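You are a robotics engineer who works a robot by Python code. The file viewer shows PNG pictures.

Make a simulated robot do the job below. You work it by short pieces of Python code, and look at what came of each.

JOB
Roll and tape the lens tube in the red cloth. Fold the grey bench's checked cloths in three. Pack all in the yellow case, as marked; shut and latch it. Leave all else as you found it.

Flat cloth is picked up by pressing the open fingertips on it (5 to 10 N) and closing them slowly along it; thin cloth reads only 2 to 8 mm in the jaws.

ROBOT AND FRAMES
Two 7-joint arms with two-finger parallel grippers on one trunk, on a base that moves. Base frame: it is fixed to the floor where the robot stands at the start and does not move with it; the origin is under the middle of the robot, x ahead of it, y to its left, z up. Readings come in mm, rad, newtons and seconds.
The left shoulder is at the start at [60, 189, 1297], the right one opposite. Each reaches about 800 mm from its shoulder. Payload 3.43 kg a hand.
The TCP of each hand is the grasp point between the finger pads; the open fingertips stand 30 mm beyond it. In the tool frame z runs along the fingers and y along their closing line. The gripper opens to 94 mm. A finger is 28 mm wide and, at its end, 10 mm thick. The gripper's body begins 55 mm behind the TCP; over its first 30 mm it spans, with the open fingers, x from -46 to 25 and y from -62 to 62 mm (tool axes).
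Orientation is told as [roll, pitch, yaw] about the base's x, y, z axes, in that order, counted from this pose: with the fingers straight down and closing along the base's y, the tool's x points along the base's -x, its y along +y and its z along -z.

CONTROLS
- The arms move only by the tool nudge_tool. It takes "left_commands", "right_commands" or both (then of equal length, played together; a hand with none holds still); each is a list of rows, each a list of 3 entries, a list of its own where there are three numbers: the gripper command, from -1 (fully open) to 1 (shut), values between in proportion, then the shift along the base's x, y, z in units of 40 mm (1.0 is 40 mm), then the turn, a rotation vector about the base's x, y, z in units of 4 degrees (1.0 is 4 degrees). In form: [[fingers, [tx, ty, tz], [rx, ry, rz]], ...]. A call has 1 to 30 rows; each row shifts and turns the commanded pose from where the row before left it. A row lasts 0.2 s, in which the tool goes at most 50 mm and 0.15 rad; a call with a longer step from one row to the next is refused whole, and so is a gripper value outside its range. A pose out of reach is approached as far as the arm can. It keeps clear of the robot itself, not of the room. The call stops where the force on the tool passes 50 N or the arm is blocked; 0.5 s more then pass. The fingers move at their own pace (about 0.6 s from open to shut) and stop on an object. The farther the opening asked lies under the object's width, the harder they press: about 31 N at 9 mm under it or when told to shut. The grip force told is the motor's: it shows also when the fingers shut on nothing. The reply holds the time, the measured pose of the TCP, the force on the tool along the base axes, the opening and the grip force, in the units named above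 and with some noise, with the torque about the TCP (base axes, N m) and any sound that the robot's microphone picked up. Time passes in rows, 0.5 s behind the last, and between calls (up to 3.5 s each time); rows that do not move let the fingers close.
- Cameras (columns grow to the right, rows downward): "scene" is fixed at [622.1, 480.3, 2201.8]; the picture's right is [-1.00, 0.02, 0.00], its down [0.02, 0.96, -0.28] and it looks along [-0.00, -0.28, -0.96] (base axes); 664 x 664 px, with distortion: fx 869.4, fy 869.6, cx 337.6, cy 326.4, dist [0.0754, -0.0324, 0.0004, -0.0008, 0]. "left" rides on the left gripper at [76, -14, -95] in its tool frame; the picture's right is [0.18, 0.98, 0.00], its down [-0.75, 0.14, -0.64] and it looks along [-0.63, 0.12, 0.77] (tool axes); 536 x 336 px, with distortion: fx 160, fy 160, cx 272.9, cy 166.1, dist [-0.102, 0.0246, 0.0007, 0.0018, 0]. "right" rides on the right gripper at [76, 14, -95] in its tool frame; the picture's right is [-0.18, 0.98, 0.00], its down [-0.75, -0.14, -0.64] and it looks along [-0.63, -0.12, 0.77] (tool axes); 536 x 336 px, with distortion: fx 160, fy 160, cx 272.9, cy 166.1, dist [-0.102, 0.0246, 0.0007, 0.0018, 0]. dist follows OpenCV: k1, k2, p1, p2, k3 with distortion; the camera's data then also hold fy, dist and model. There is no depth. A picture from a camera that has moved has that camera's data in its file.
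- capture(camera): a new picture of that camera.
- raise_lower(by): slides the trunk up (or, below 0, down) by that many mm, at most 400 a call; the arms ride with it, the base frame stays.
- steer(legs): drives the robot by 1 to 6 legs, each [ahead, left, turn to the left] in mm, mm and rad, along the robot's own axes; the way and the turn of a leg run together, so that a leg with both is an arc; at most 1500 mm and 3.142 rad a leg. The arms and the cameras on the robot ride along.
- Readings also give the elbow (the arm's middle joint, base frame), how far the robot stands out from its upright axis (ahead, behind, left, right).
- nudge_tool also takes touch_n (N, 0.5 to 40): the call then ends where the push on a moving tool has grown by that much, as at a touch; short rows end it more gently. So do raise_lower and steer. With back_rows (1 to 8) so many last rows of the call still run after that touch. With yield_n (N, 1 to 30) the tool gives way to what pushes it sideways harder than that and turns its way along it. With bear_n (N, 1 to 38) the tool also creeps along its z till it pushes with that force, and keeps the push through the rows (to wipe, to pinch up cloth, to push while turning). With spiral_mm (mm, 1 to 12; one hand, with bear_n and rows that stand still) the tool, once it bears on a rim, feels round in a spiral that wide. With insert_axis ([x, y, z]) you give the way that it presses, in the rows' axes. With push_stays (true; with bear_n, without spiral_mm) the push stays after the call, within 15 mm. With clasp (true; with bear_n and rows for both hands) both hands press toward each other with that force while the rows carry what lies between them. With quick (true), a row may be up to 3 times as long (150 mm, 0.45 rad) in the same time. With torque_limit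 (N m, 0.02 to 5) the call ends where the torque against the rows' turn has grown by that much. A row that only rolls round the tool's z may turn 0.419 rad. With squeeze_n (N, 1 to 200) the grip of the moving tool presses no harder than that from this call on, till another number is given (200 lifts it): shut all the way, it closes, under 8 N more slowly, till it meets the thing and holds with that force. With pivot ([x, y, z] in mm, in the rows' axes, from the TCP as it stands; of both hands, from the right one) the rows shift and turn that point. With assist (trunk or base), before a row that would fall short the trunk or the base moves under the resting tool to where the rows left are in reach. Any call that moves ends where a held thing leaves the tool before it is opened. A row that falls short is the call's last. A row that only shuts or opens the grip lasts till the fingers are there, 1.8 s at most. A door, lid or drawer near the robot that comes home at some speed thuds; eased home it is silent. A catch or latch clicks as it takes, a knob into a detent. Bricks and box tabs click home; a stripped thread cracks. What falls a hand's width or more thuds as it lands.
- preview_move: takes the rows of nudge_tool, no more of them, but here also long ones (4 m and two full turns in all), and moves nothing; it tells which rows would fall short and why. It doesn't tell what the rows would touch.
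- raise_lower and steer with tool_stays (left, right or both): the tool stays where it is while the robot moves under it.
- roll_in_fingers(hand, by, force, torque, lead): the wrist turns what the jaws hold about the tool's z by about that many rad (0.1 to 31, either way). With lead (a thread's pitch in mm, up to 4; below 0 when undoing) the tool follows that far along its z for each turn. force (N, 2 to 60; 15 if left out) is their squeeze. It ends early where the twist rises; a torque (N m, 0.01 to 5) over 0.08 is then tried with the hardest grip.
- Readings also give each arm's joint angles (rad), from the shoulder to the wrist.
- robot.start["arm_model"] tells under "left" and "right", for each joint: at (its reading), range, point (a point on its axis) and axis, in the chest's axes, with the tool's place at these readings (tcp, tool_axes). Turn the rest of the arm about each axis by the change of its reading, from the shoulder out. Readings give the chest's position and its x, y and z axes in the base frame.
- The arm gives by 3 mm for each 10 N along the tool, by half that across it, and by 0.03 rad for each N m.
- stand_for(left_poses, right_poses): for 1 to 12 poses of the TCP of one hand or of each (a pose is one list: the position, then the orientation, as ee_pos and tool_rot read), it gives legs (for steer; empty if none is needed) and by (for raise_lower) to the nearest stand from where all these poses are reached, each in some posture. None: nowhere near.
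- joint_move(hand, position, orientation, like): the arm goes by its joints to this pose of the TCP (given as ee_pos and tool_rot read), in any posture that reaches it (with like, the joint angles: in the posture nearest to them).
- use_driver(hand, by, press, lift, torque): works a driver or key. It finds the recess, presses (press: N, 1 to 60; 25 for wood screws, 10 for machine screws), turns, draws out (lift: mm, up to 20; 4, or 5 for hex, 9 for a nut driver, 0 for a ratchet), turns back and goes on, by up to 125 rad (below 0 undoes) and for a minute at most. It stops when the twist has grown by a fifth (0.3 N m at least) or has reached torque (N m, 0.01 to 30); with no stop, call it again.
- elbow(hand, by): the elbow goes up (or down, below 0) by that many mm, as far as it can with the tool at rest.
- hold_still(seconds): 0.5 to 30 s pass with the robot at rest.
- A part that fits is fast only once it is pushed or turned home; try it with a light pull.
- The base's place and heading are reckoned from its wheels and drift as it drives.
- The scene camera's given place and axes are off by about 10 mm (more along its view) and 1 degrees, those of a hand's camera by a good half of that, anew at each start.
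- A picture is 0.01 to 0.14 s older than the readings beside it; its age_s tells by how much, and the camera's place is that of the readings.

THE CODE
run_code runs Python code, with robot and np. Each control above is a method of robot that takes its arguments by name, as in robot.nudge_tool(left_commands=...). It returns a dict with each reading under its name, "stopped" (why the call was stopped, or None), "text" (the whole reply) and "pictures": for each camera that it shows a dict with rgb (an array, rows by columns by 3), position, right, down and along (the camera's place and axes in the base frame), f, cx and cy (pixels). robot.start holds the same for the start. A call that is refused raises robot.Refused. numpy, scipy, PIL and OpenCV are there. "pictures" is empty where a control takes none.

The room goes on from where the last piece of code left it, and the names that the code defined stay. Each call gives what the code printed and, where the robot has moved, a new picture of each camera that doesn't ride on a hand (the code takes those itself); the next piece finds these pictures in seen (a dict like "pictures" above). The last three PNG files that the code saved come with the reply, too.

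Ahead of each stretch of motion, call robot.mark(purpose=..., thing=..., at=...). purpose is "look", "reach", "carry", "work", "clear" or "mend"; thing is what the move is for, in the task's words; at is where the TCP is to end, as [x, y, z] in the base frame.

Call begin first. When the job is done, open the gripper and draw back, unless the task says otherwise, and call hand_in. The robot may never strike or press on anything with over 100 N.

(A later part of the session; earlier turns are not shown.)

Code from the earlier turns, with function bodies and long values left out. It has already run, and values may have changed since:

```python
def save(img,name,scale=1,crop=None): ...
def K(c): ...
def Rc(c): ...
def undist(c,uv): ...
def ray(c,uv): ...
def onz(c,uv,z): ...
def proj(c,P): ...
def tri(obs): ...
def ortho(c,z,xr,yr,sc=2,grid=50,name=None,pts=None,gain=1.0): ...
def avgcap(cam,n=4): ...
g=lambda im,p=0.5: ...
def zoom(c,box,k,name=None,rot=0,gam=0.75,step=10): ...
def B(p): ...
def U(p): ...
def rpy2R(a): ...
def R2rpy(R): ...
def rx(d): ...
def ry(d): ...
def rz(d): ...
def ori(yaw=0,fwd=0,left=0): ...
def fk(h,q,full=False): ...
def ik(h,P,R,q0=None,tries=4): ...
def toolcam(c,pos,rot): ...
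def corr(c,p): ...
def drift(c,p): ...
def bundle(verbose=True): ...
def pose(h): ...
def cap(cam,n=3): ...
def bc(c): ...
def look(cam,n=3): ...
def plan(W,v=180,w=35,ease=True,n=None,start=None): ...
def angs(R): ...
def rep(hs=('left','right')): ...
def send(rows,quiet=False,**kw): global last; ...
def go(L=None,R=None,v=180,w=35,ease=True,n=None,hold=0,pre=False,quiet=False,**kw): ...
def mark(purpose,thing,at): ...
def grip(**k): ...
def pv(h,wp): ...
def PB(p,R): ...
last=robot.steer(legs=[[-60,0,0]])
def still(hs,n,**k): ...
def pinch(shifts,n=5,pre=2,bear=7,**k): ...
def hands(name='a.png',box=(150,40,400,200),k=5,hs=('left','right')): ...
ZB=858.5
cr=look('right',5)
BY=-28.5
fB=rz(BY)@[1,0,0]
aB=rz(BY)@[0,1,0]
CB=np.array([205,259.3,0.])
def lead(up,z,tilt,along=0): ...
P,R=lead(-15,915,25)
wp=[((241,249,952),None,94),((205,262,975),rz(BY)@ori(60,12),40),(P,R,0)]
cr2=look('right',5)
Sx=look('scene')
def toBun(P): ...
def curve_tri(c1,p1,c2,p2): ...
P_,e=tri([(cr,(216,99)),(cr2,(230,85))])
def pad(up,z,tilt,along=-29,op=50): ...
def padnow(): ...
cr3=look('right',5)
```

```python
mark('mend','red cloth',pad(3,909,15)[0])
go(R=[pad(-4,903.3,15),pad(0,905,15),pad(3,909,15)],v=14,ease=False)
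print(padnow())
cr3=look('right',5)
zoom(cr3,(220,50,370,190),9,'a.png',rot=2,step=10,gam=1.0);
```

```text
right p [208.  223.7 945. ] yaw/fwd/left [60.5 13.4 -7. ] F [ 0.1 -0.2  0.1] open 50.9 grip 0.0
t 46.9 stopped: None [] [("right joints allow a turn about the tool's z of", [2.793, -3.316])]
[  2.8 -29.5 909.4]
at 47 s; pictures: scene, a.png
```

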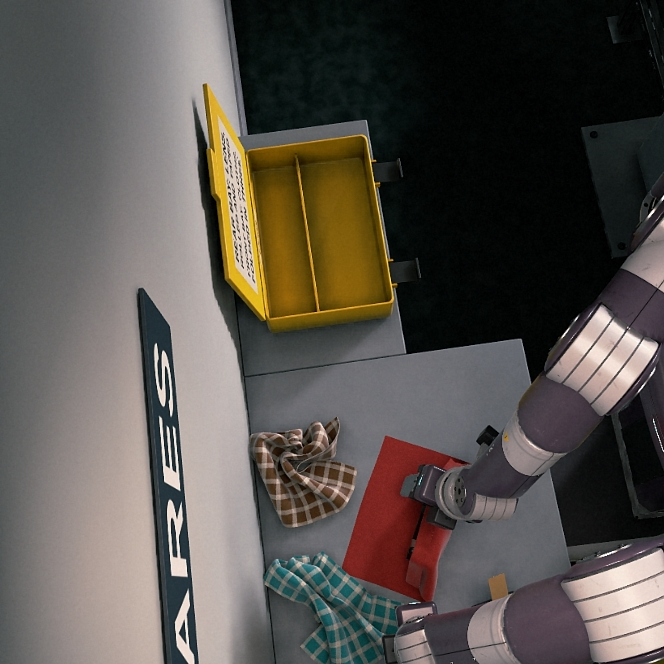

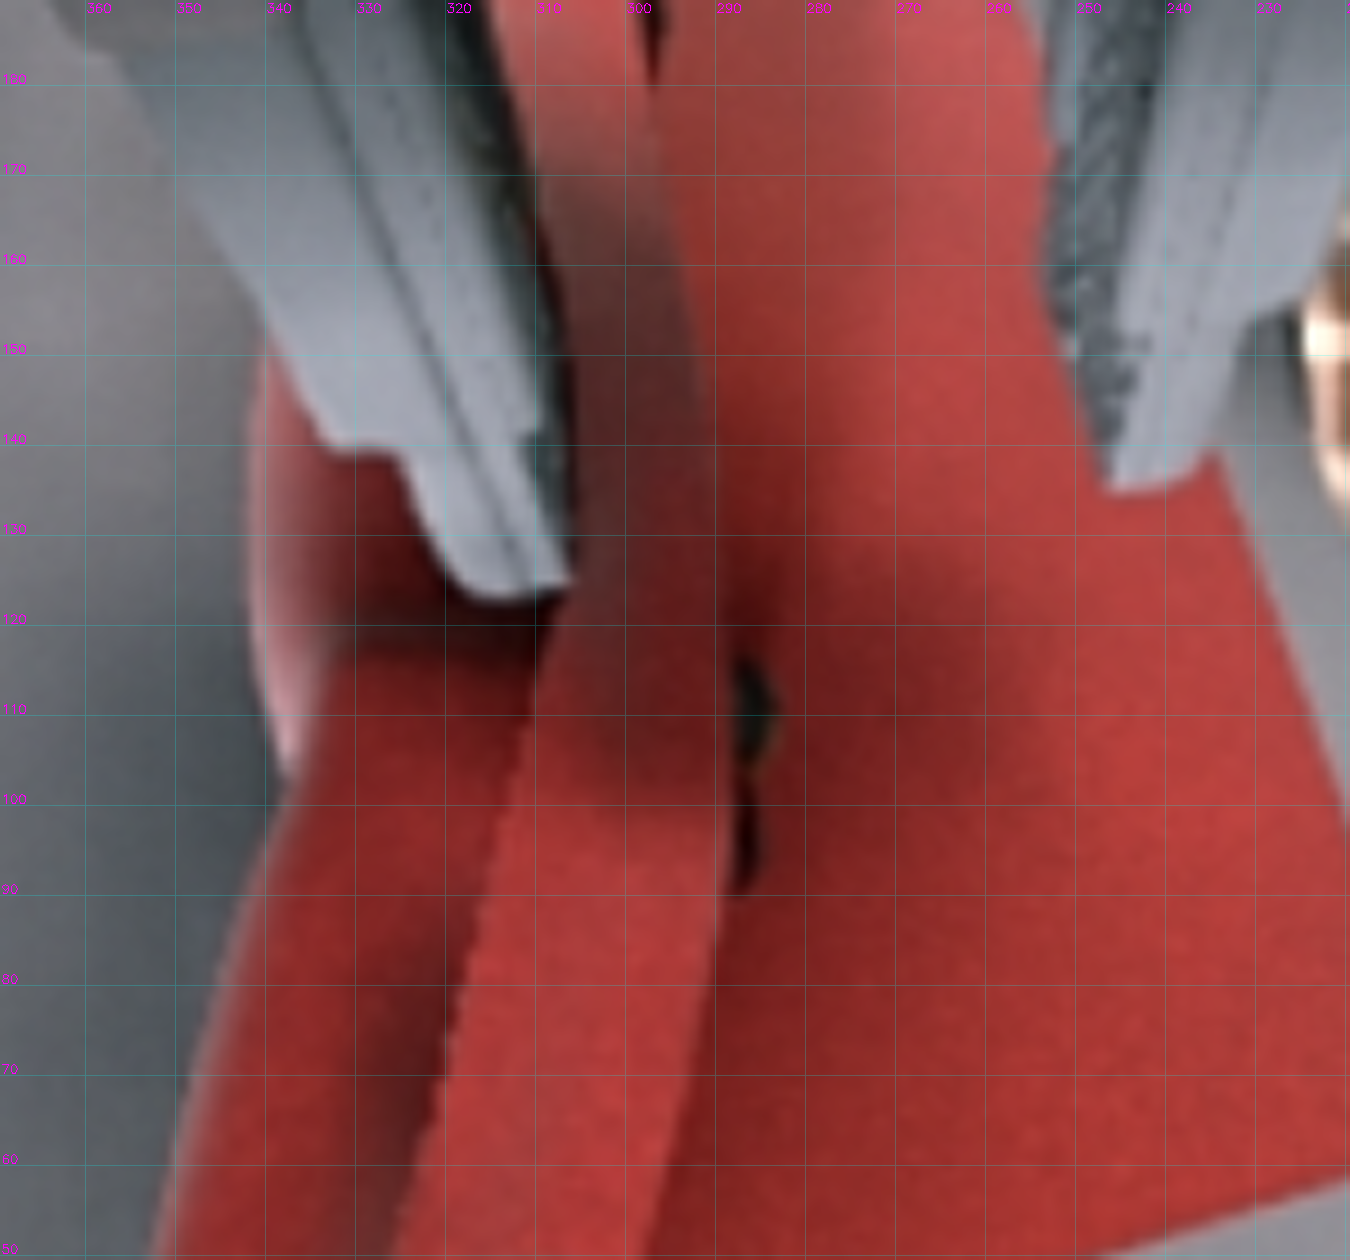

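```python
mark('mend','red cloth',pad(50,897,10)[0])
go(R=[pad(9,912,15),pad(20,913,15),pad(34,909,12),pad(44,900,10)],v=[14,20,30,30],ease=False)
print(padnow())
cr3=look('right',5); cl=look('left')
zoom(cr3,(220,20,420,200),7,'a.png',rot=2,step=50,gam=1.0); zoom(cl,(40,0,280,150),6,'b.png',rot=2,step=50,gam=0.8);
```

```text
right p [246.3 203.6 933.6] yaw/fwd/left [60.9  8.8 -5.2] F [-0.1 -0.1  0.1] open 50.9 grip 0.1
t 49.6 stopped: None [] [("right joints allow a turn about the tool's z of", [3.142, -2.967])]
[ 43.2 -29.3 899.6]
at 50 s; pictures: scene, a.png, b.png
```

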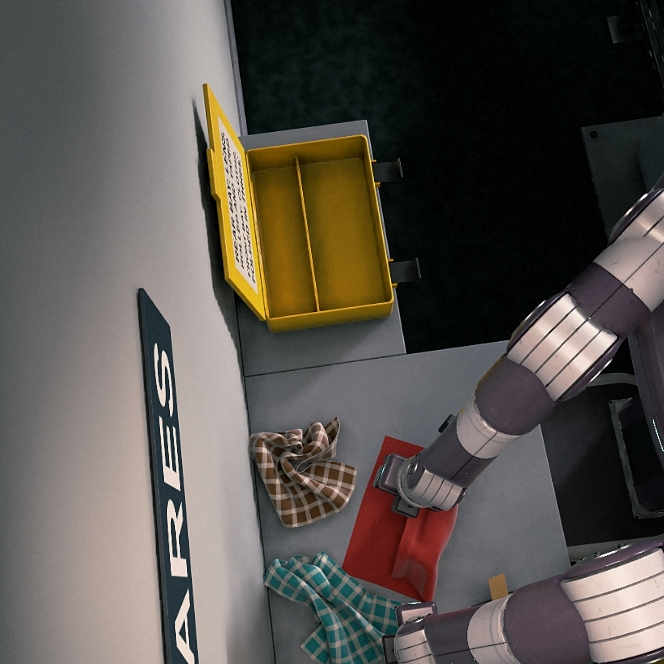

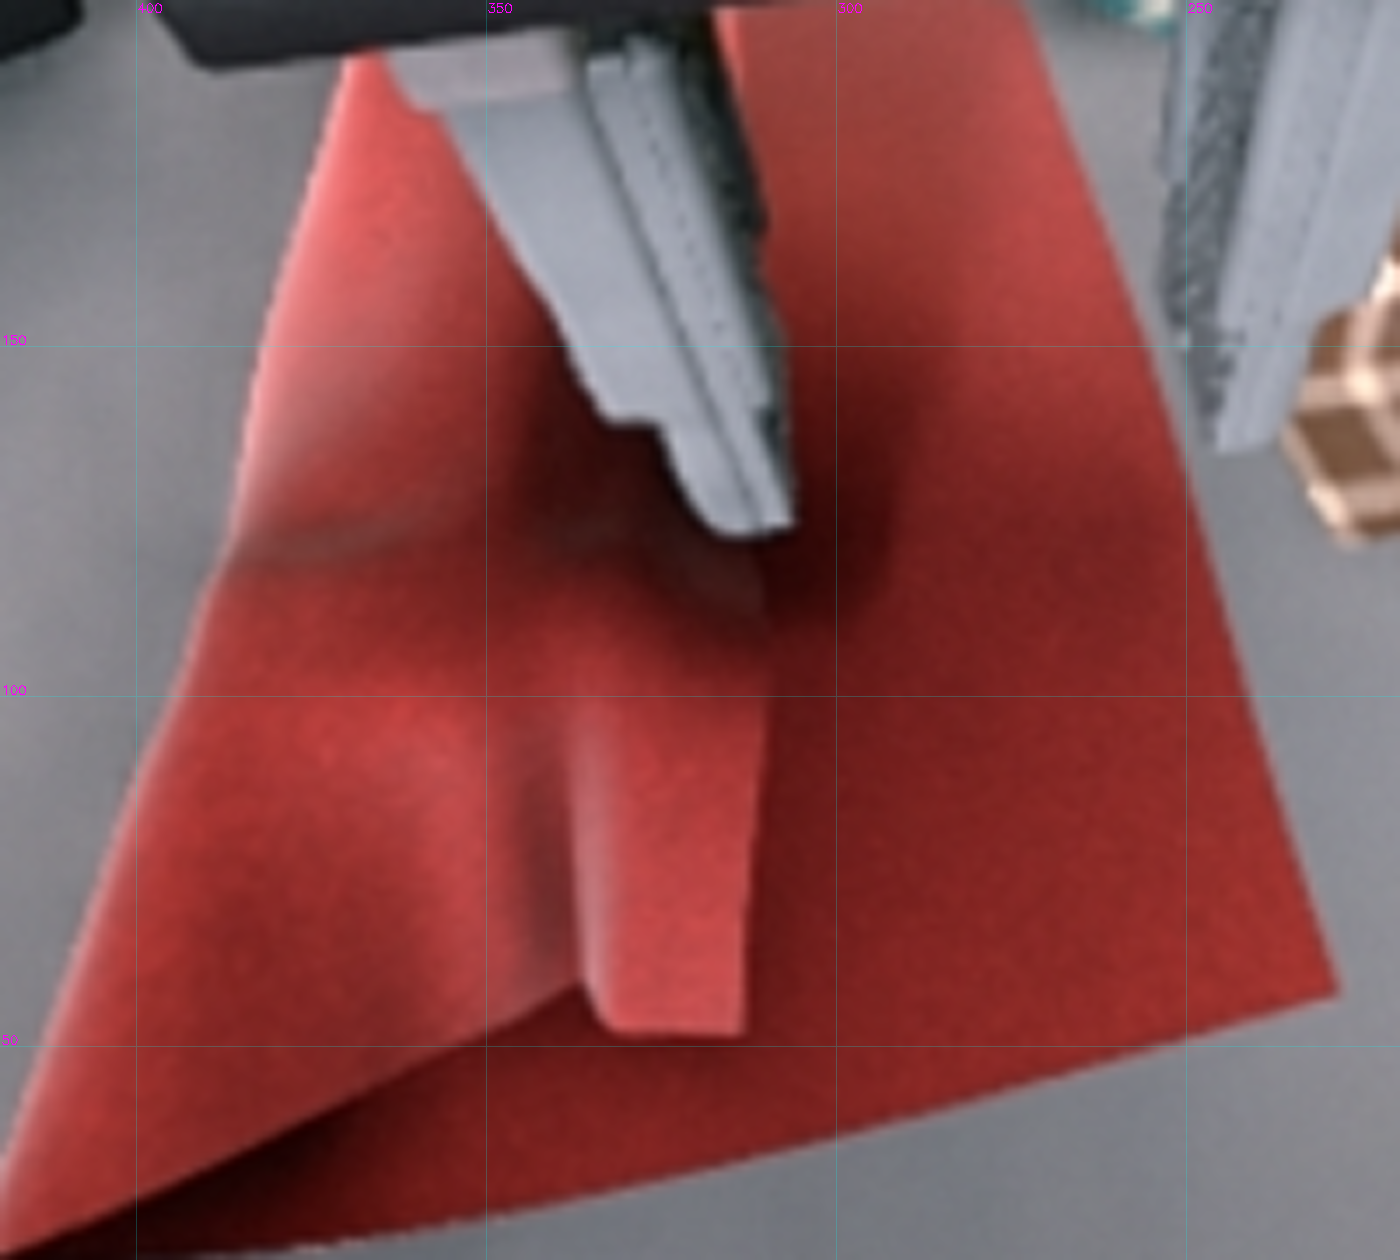

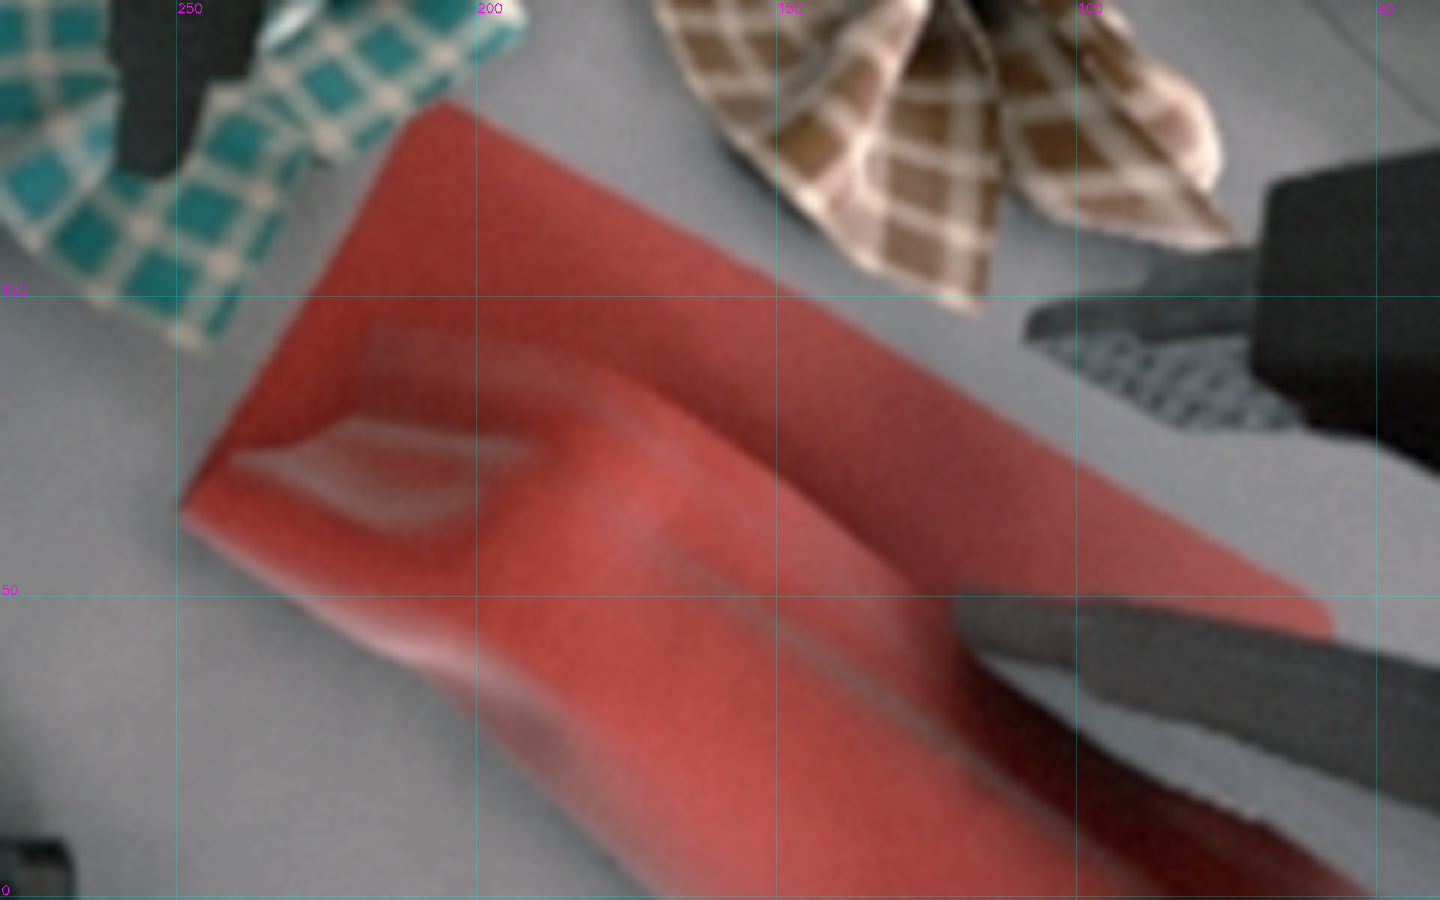

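```python
print('edge',curve_tri(cl,[(205,94),(185,90),(170,82),(150,70),(130,54)],Sx if False else look('scene'),[(392,575),(396,557),(402,540),(408,522),(411,515)]).round(1))
mark('work','red cloth',pad(37,876,0,-24)[0])
go(R=[pad(40,890,4,-27),pad(37,876,0,-24)],v=30)
print(padnow())
cr3=look('right',5); cl=look('left')
zoom(cr3,(220,20,420,200),6,'a.png',rot=2,step=50,gam=0.8); zoom(cl,(40,0,280,150),5,'b.png',rot=2,step=50,gam=0.8);
```

```text
edge [[ 3.340e+01  7.920e+01  8.742e+02  0.000e+00]
 [ 3.570e+01  5.880e+01  8.935e+02  1.000e-01]
 [ 3.590e+01  4.090e+01  8.978e+02  1.000e-01]
 [ 3.640e+01  1.720e+01  8.998e+02  0.000e+00]
 [ 3.100e+01 -2.900e+00  9.048e+02  5.100e+00]]
right p [248.6 208.7 906.2] yaw/fwd/left [61.4  0.1 -0.1] F [ 0.1 -0.   0. ] open 50.9 grip 0.1
t 52.1 stopped: None [] [("right joints allow a turn about the tool's z of", [3.491, -2.443])]
[ 37.  -23.6 876.1]
at 52 s; pictures: scene, a.png, b.png
```

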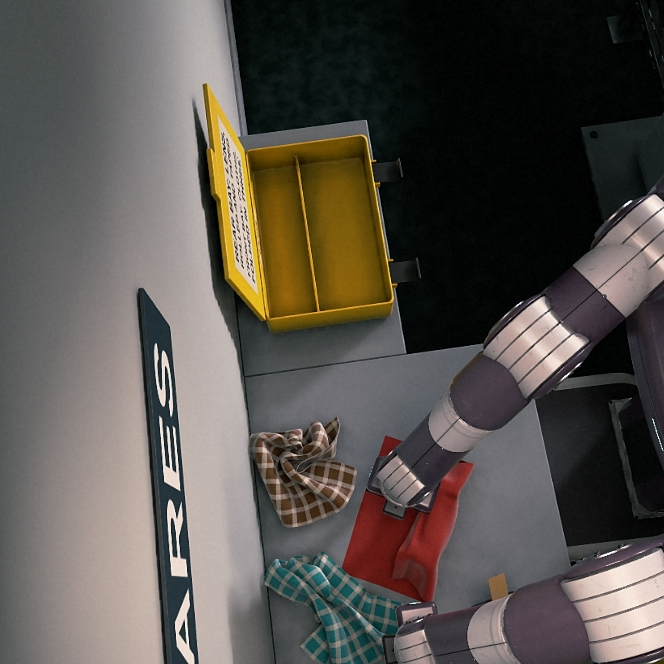

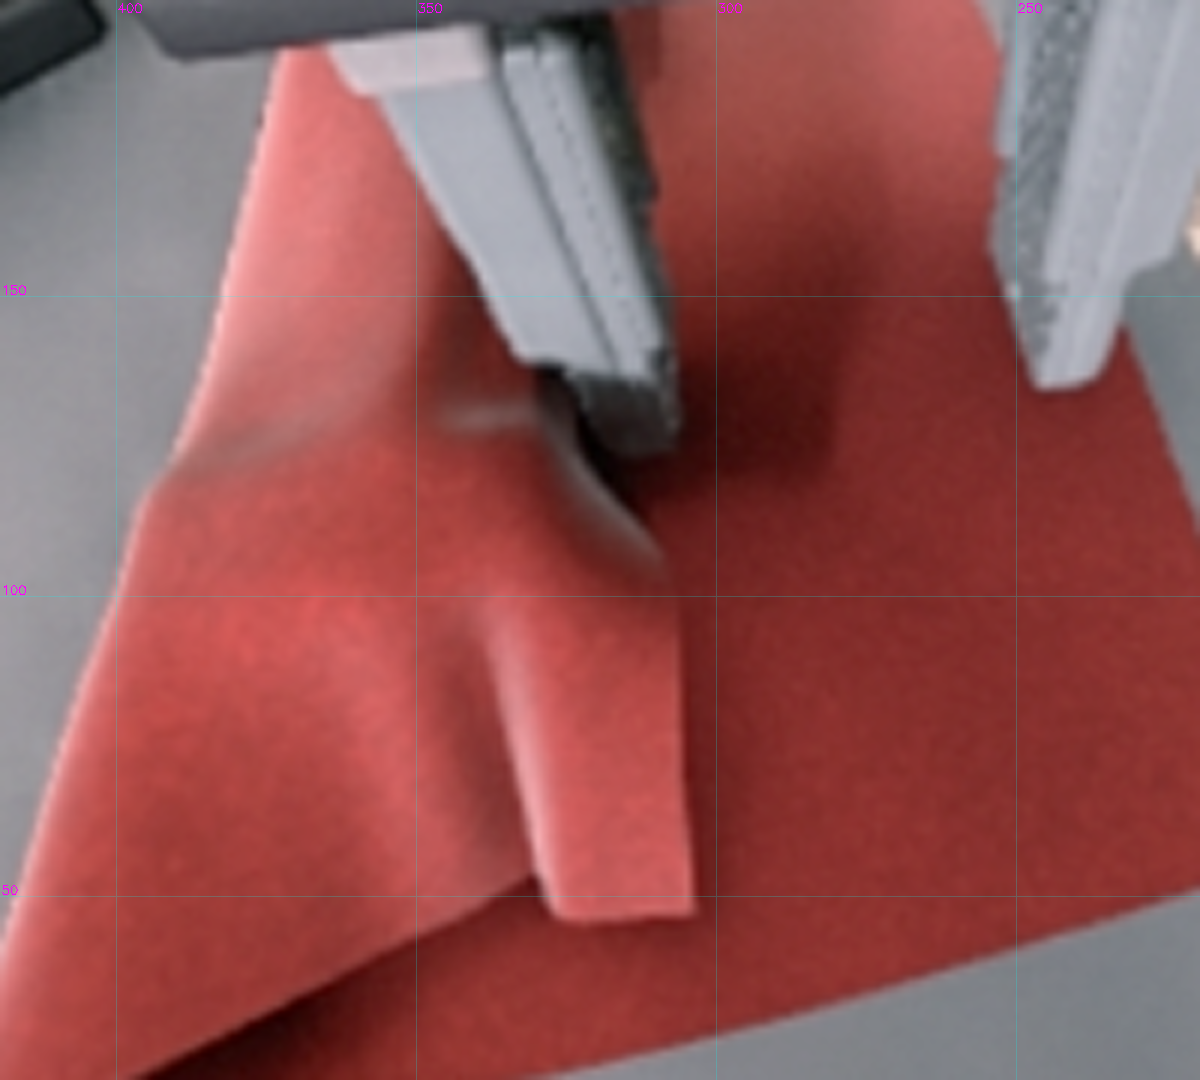

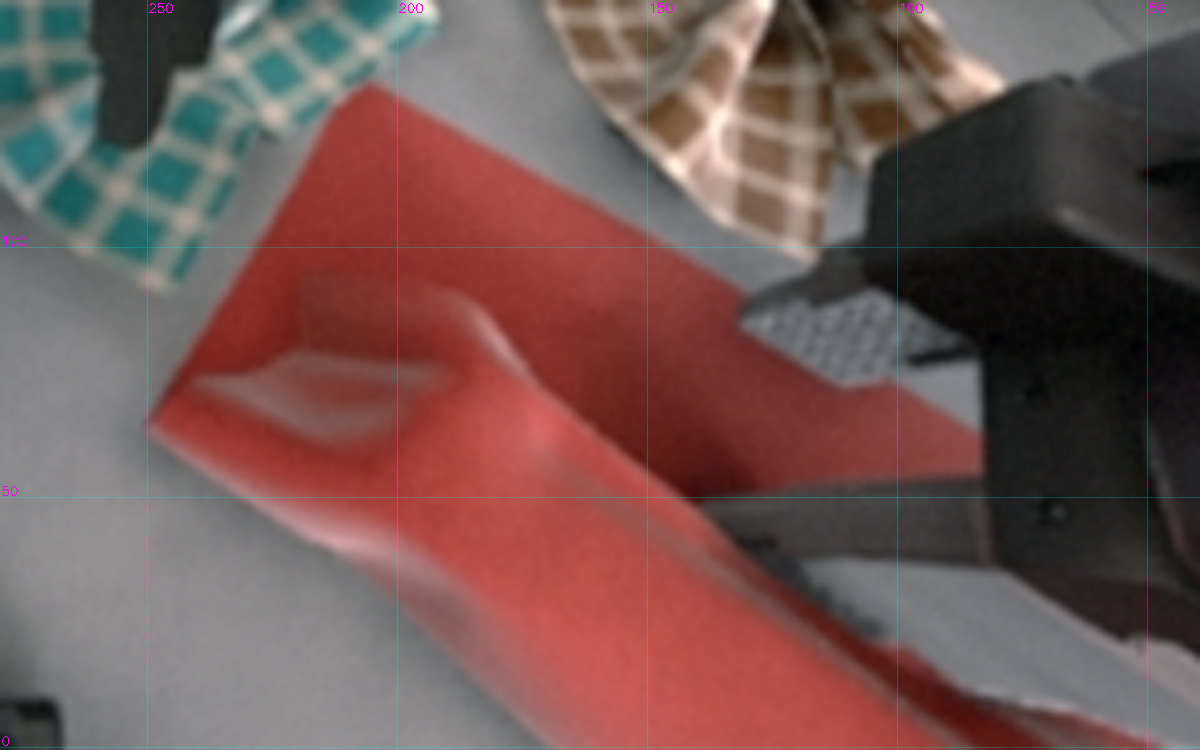

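```python
C0=CB+fB*2; Rb=rz(BY)@ori(90)
P=lambda up,al,z:C0+fB*up+aB*al+[0,0,z]
mark('mend','red cloth',P(0,0,902))
go(R=[(P(64,-22,925),None,54),(P(55,-15,950),None,62),(P(10,-2,952),Rb,70),(P(0,0,935),),(P(0,0,903),)],v=[70,110,130,90,70],quiet=True)
grip(right=0,squeeze_n=9)
cs=hands(box=(150,0,420,200),k=4,hs=('right',))
```

```text
right p [206.5 258.5 903.1] yaw/fwd/left [61.9 -0.4  0.2] F [-0.5  0.8 -0.3] open 42.8 grip 6.2
t 59.7 stopped: None [] [('left_mean force', [-0.17, -0.07, 0.22]), ('right_mean force', [-0.22, 0.24, -0.11]), ("right joints allow a turn about the tool's z of", [3.316, -2.618])]
at 61 s; pictures: scene, a.png
```

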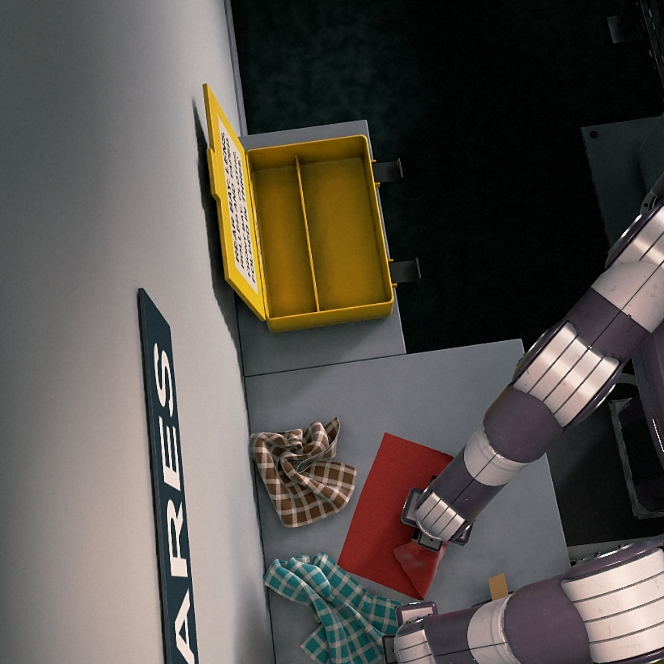

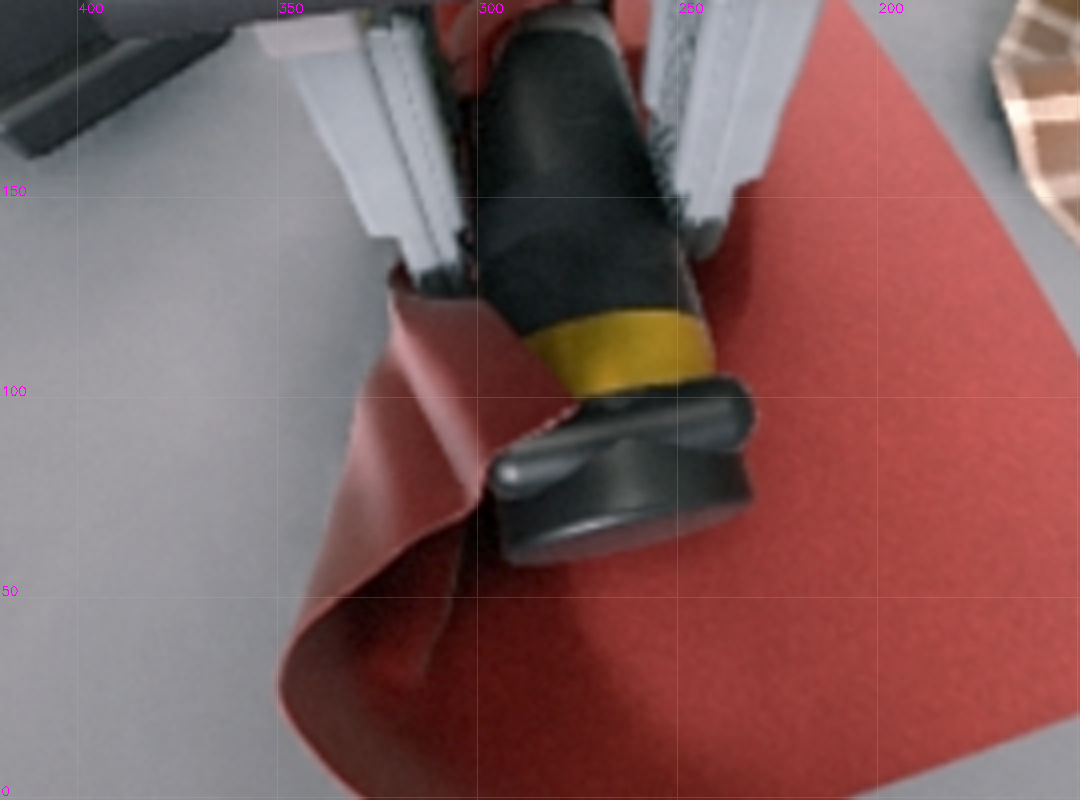

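```python
mark('mend','red cloth',(90,150,902))
go(R=[((200,245,935),rz(-26)@ori(90)),((190,205,962),rz(-14)@ori(90)),((172,160,962),rz(0)@ori(90)),((140,150,945),)],v=70,squeeze_n=20)
cs=hands(box=(130,0,440,200),k=4,hs=('right',))
```

```text
right p [140.1 149.9 944.1] yaw/fwd/left [89.5  0.3 -0.1] F [ 0.3 -0.  -2.5] open 42.7 grip 18.1
t 65.0 stopped: None [] [("right joints allow a turn about the tool's z of", [4.014, -1.92])]
at 67 s; pictures: scene, a.png
```

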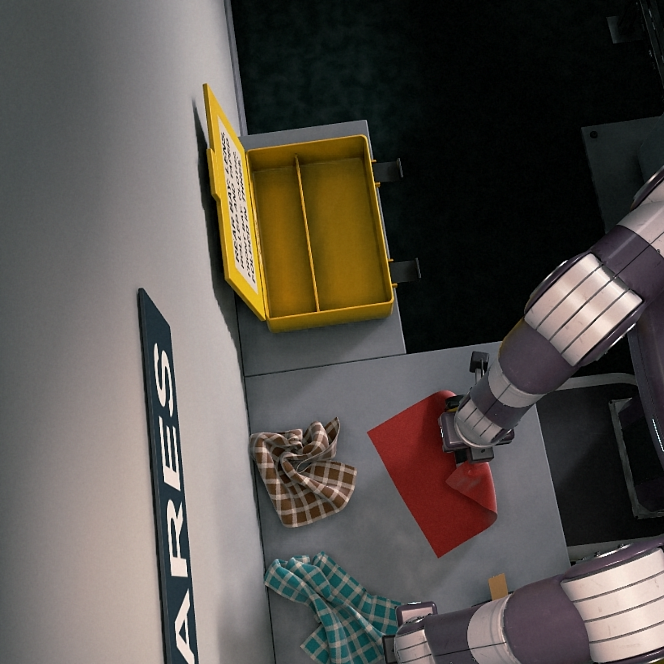

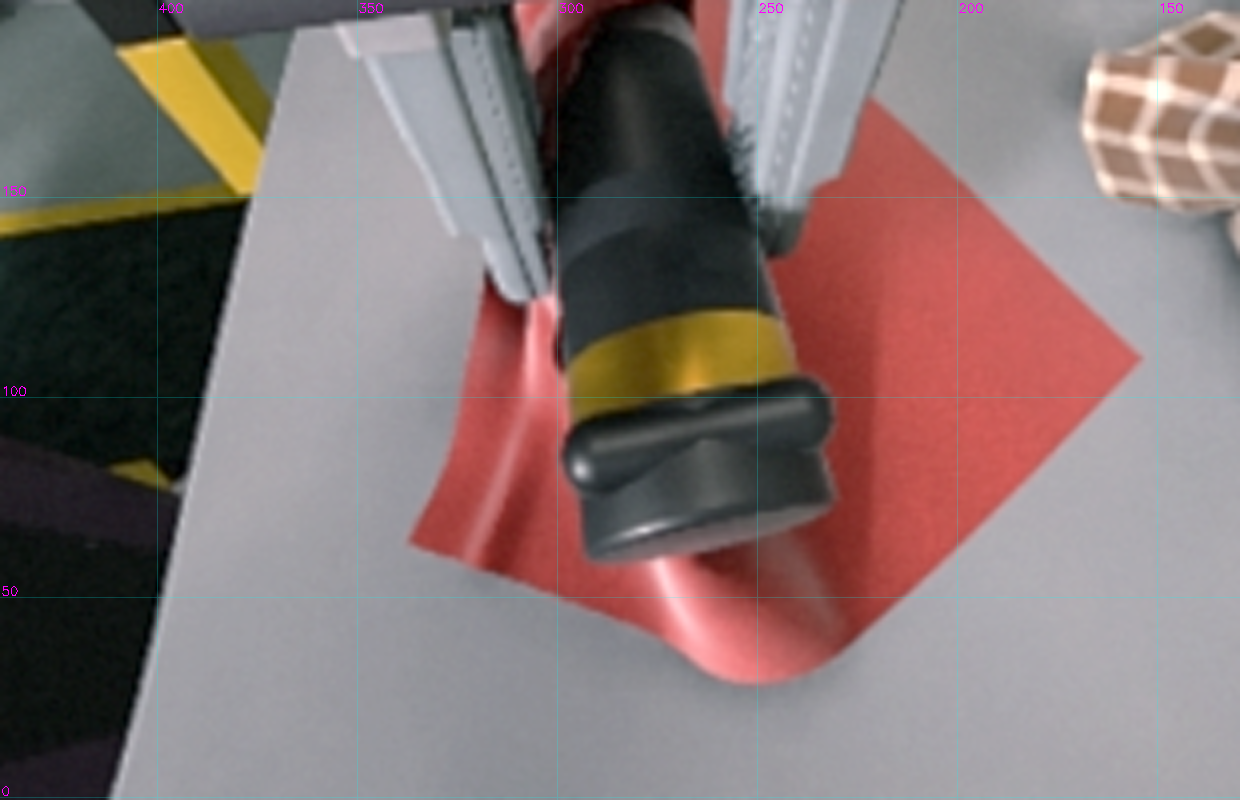

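```python
Sx=look('scene'); cl=look('left'); cr=look('right')
a=ortho(Sx,ZB+1,(40,340),(0,360),3,grid=20,gain=1.6); save(a,'a.png')
zoom(cl,(0,0,260,150),5,'b.png',rot=2,step=50,gam=0.8);
```

```text
at 72 s; pictures: a.png, b.png
```

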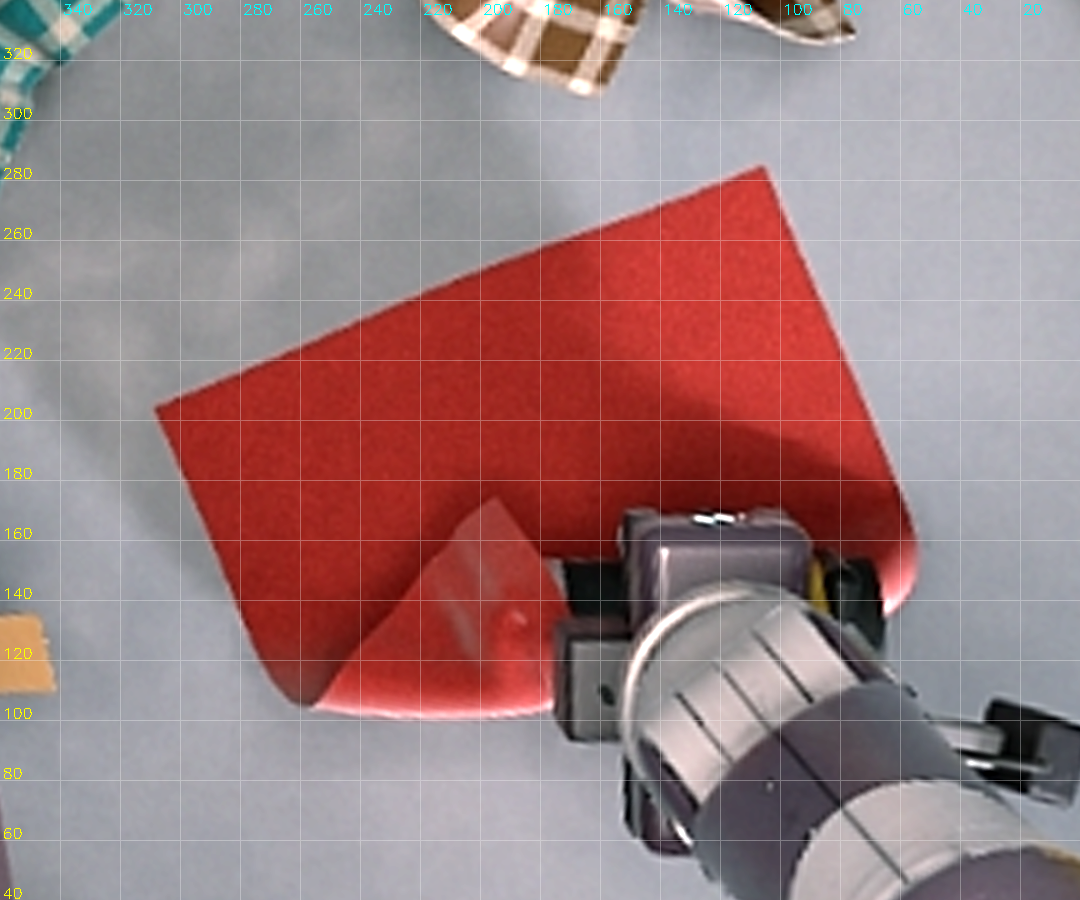

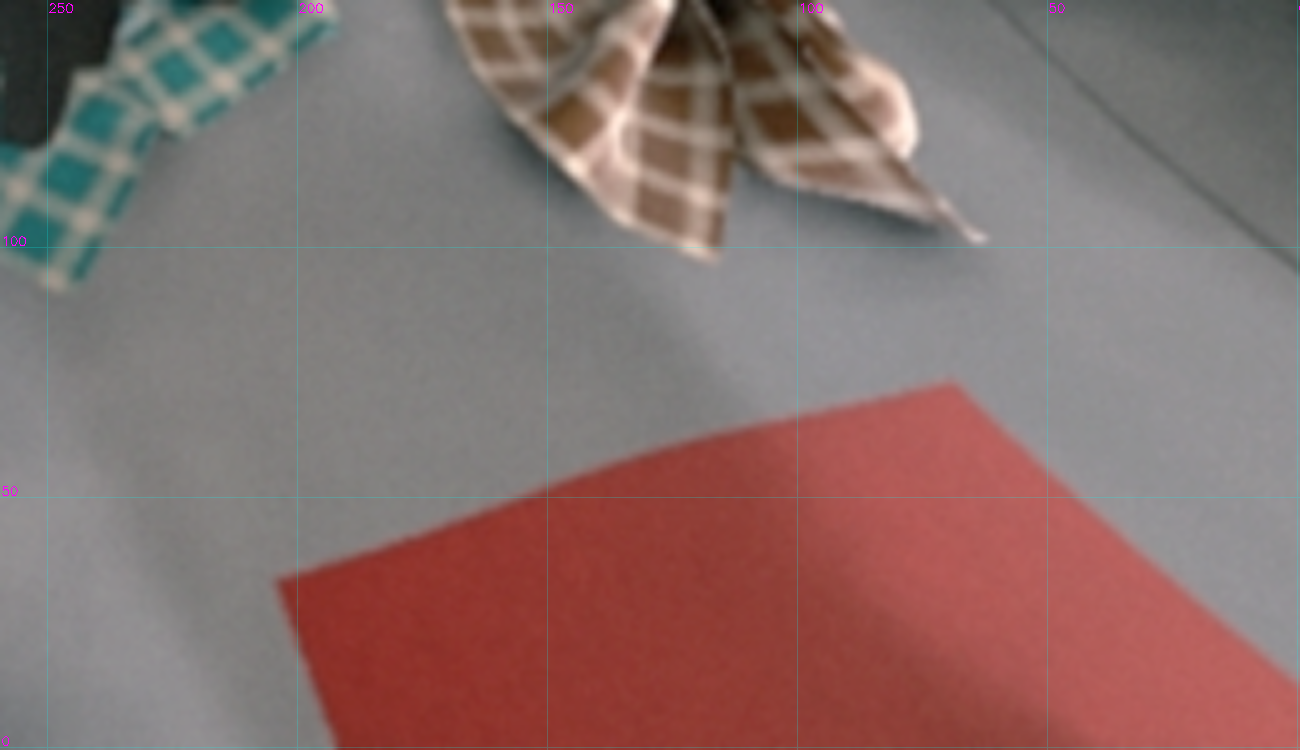

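```python
mark('mend','lens tube',(112,20,903))
go(R=[((136,115,965),ori(60)),((122,55,958),ori(18)),((112,20,922),ori(0))],v=90)
Sx=look('scene'); cs=hands(box=(130,0,500,200),k=3.5,hs=('right',))
ortho(Sx,ZB+1,(20,340),(-30,340),3,grid=20,gain=1.6,name='b.png');
```

```text
right p [111.3  19.7 922.3] yaw/fwd/left [0.2 0.4 0. ] F [ 0.1  0.3 -2.5] open 42.5 grip 17.7
t 76.2 stopped: None [] [("right joints allow a turn about the tool's z of", [2.618, -6.109])]
at 79 s; pictures: scene, a.png, b.png
```

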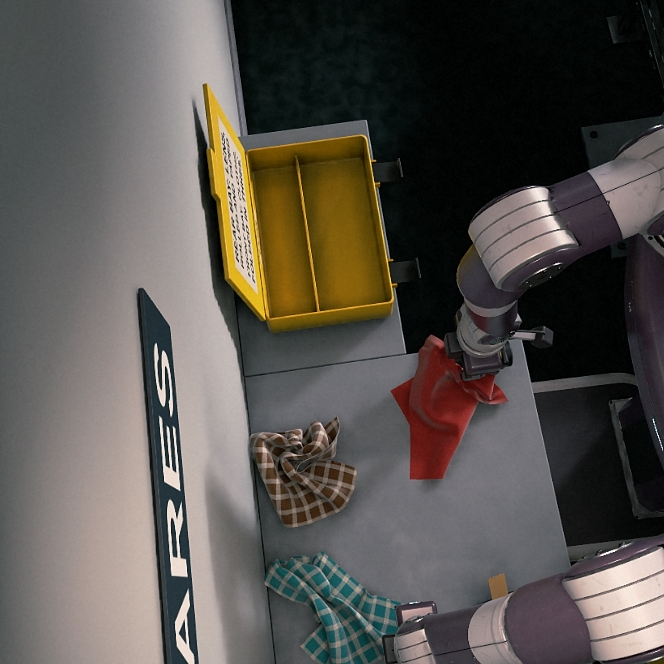

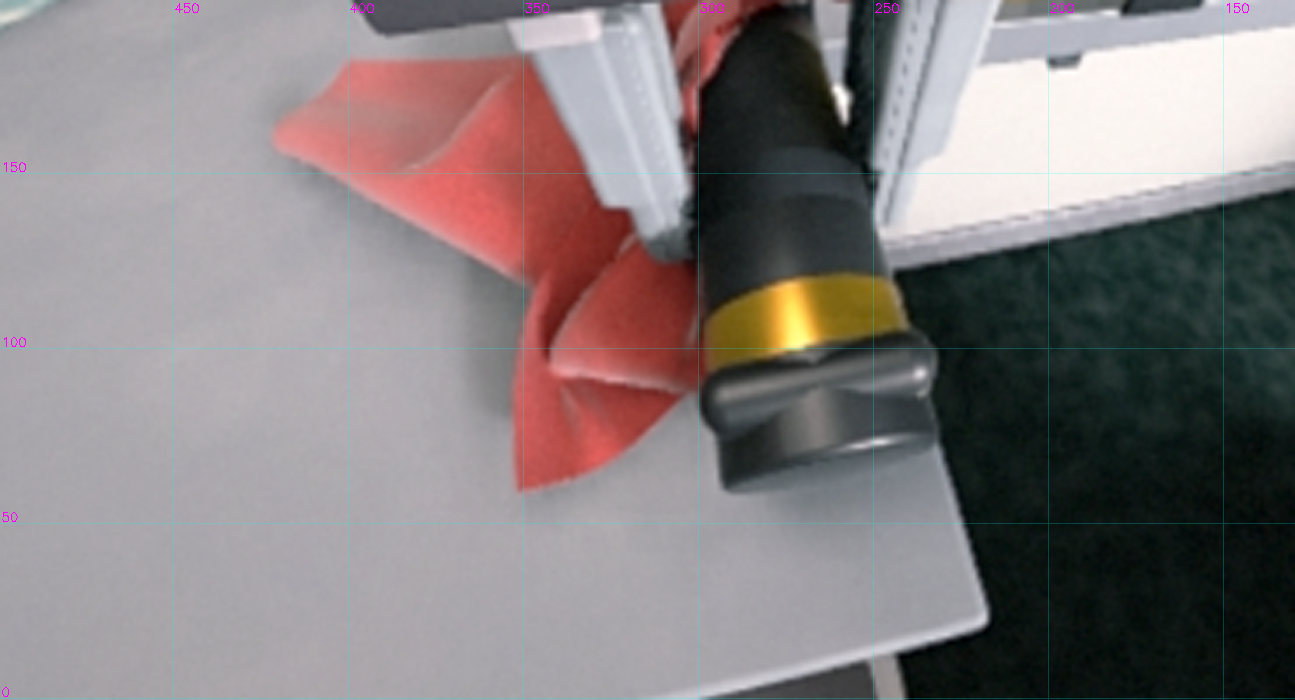

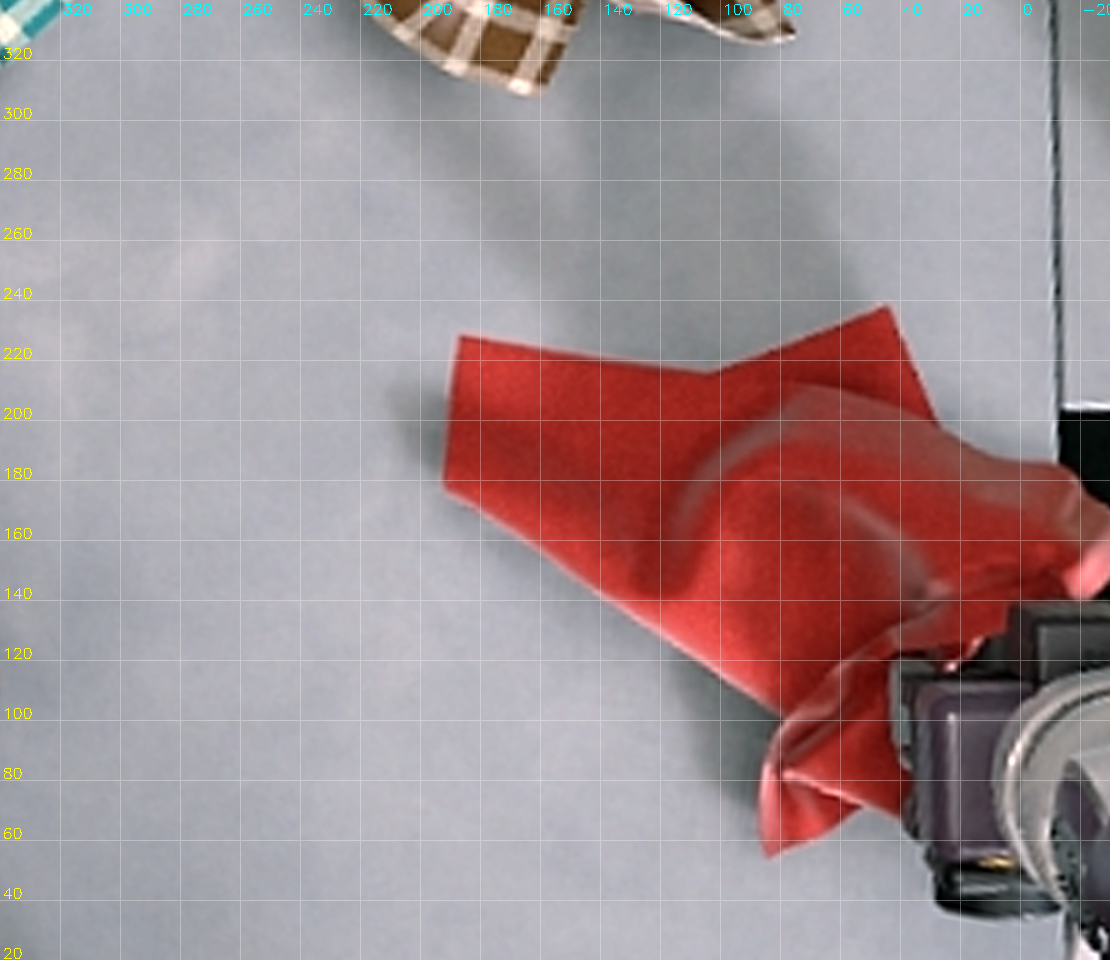

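```python
mark('mend','red cloth',(215,177,925))
go(L=[((245,320,1010),ori(50),26),((218,190,965),ori(115),22),((215,177,925),ori(128),22)],R=[((111.3,20,912),),((111.3,20,905),),((111.3,20,902),)],v=150,w=42)
Sx=look('scene'); cl=look('left')
zoom(cl,(170,40,390,200),6,'a.png',rot=2,step=10,gam=0.8)
save(np.hstack([ortho(c,ZB+1,(140,280),(100,240),5,grid=10,gain=1.3) for c in (Sx,cl)]),'b.png')
```

```text
left p [215.3 177.1 924.8] yaw/fwd/left [128.2  -0.2   0.2] F [0.3 0.1 0.4] open 21.4 grip 0.0
right p [112.2  20.6 901.9] yaw/fwd/left [0.3 0.2 0.1] F [-0.1 -0.1 -0.9] open 42.5 grip 17.1
t 84.4 stopped: None [] [("right joints allow a turn about the tool's z of", [2.618, -3.142]), ("left joints allow a turn about the tool's z of", [5.585, -0.349])]
at 87 s; pictures: scene, a.png, b.png
```

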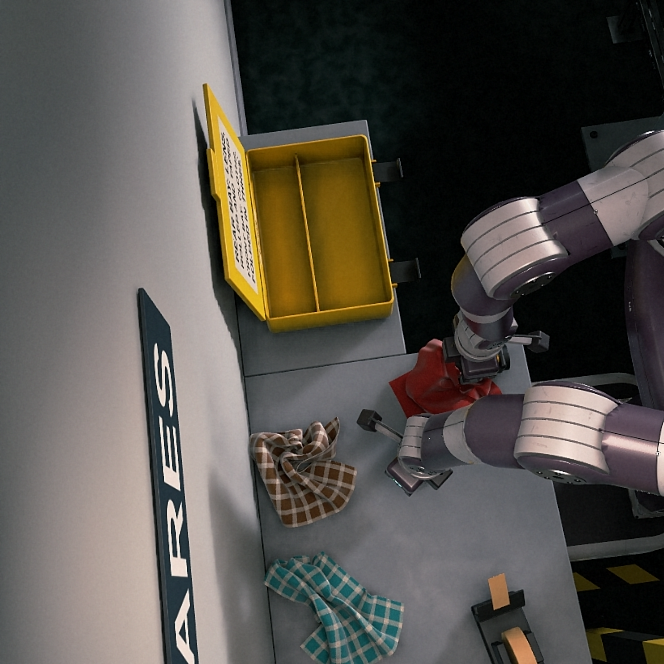

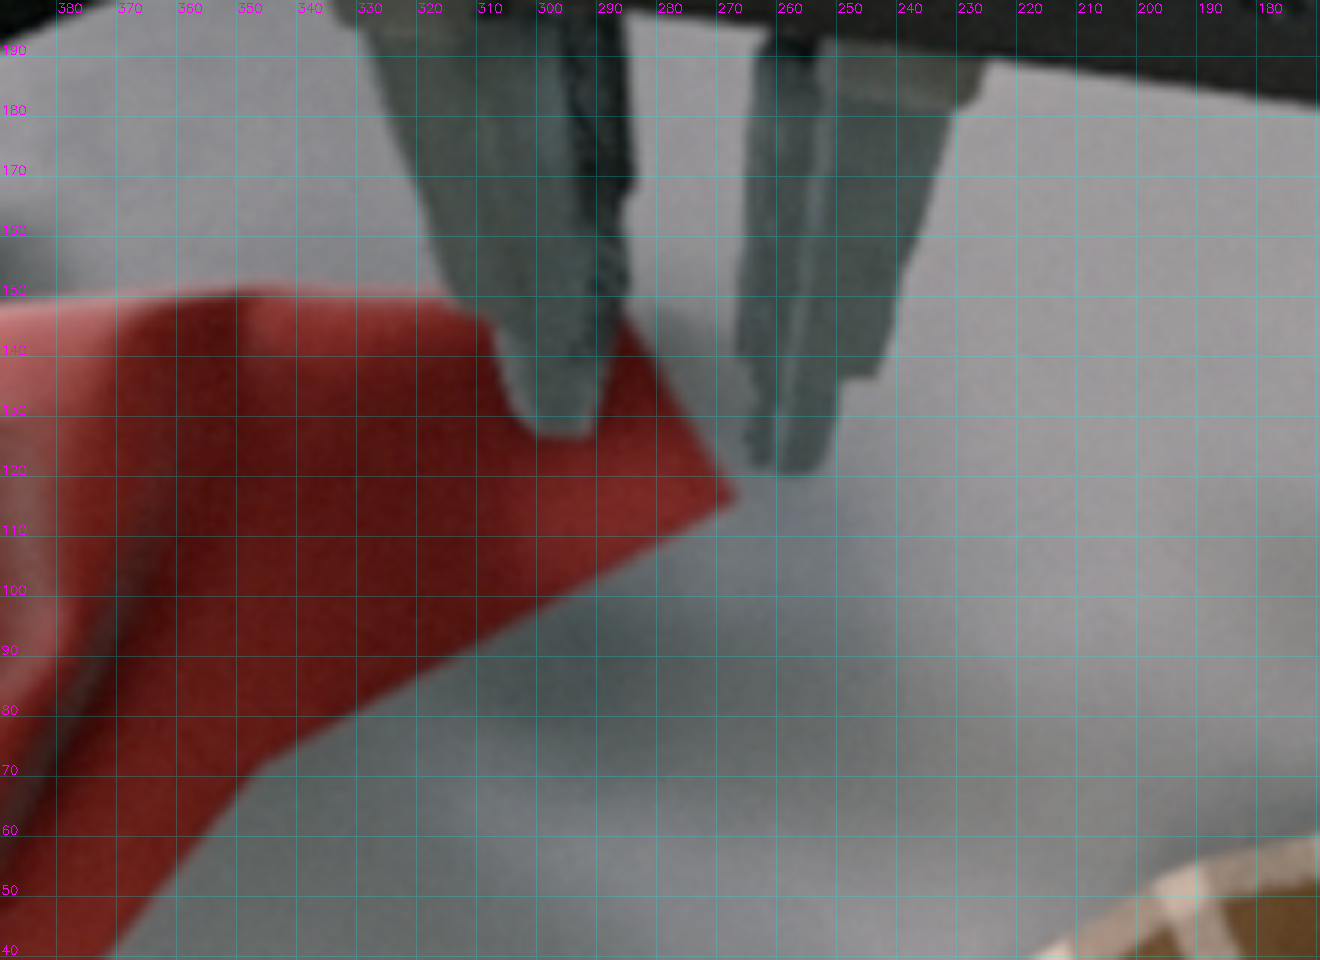

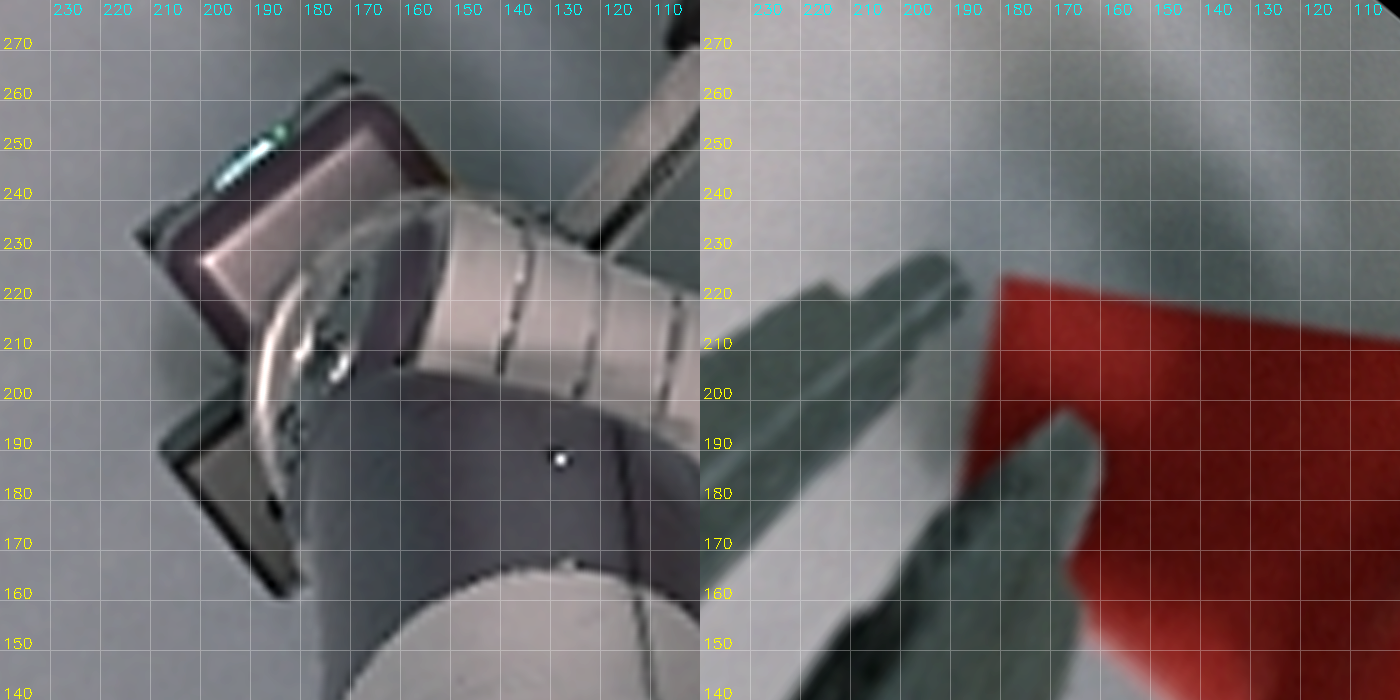

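```python
mark('mend','red cloth',(211.6,169,890))
go(L=[((211.6,169,905),),((211.6,169,892),)],v=70,quiet=True)
still(['left'],3,bear_n=7)
cs=hands(box=(220,70,340,170),k=9,hs=('left',))
```

```text
left p [211.2 169.5 888.8] yaw/fwd/left [128.2  -0.3   0.2] F [-0.5  1.6  8.4] open 21.4 grip 0.1
t 90.4 stopped: None [] [('left_mean force', [0.27, 0.2, 3.05]), ('right_mean force', [0.12, 0.63, -0.77]), ("left joints allow a turn about the tool's z of", [5.585, -0.349])]
at 92 s; pictures: scene, a.png
```

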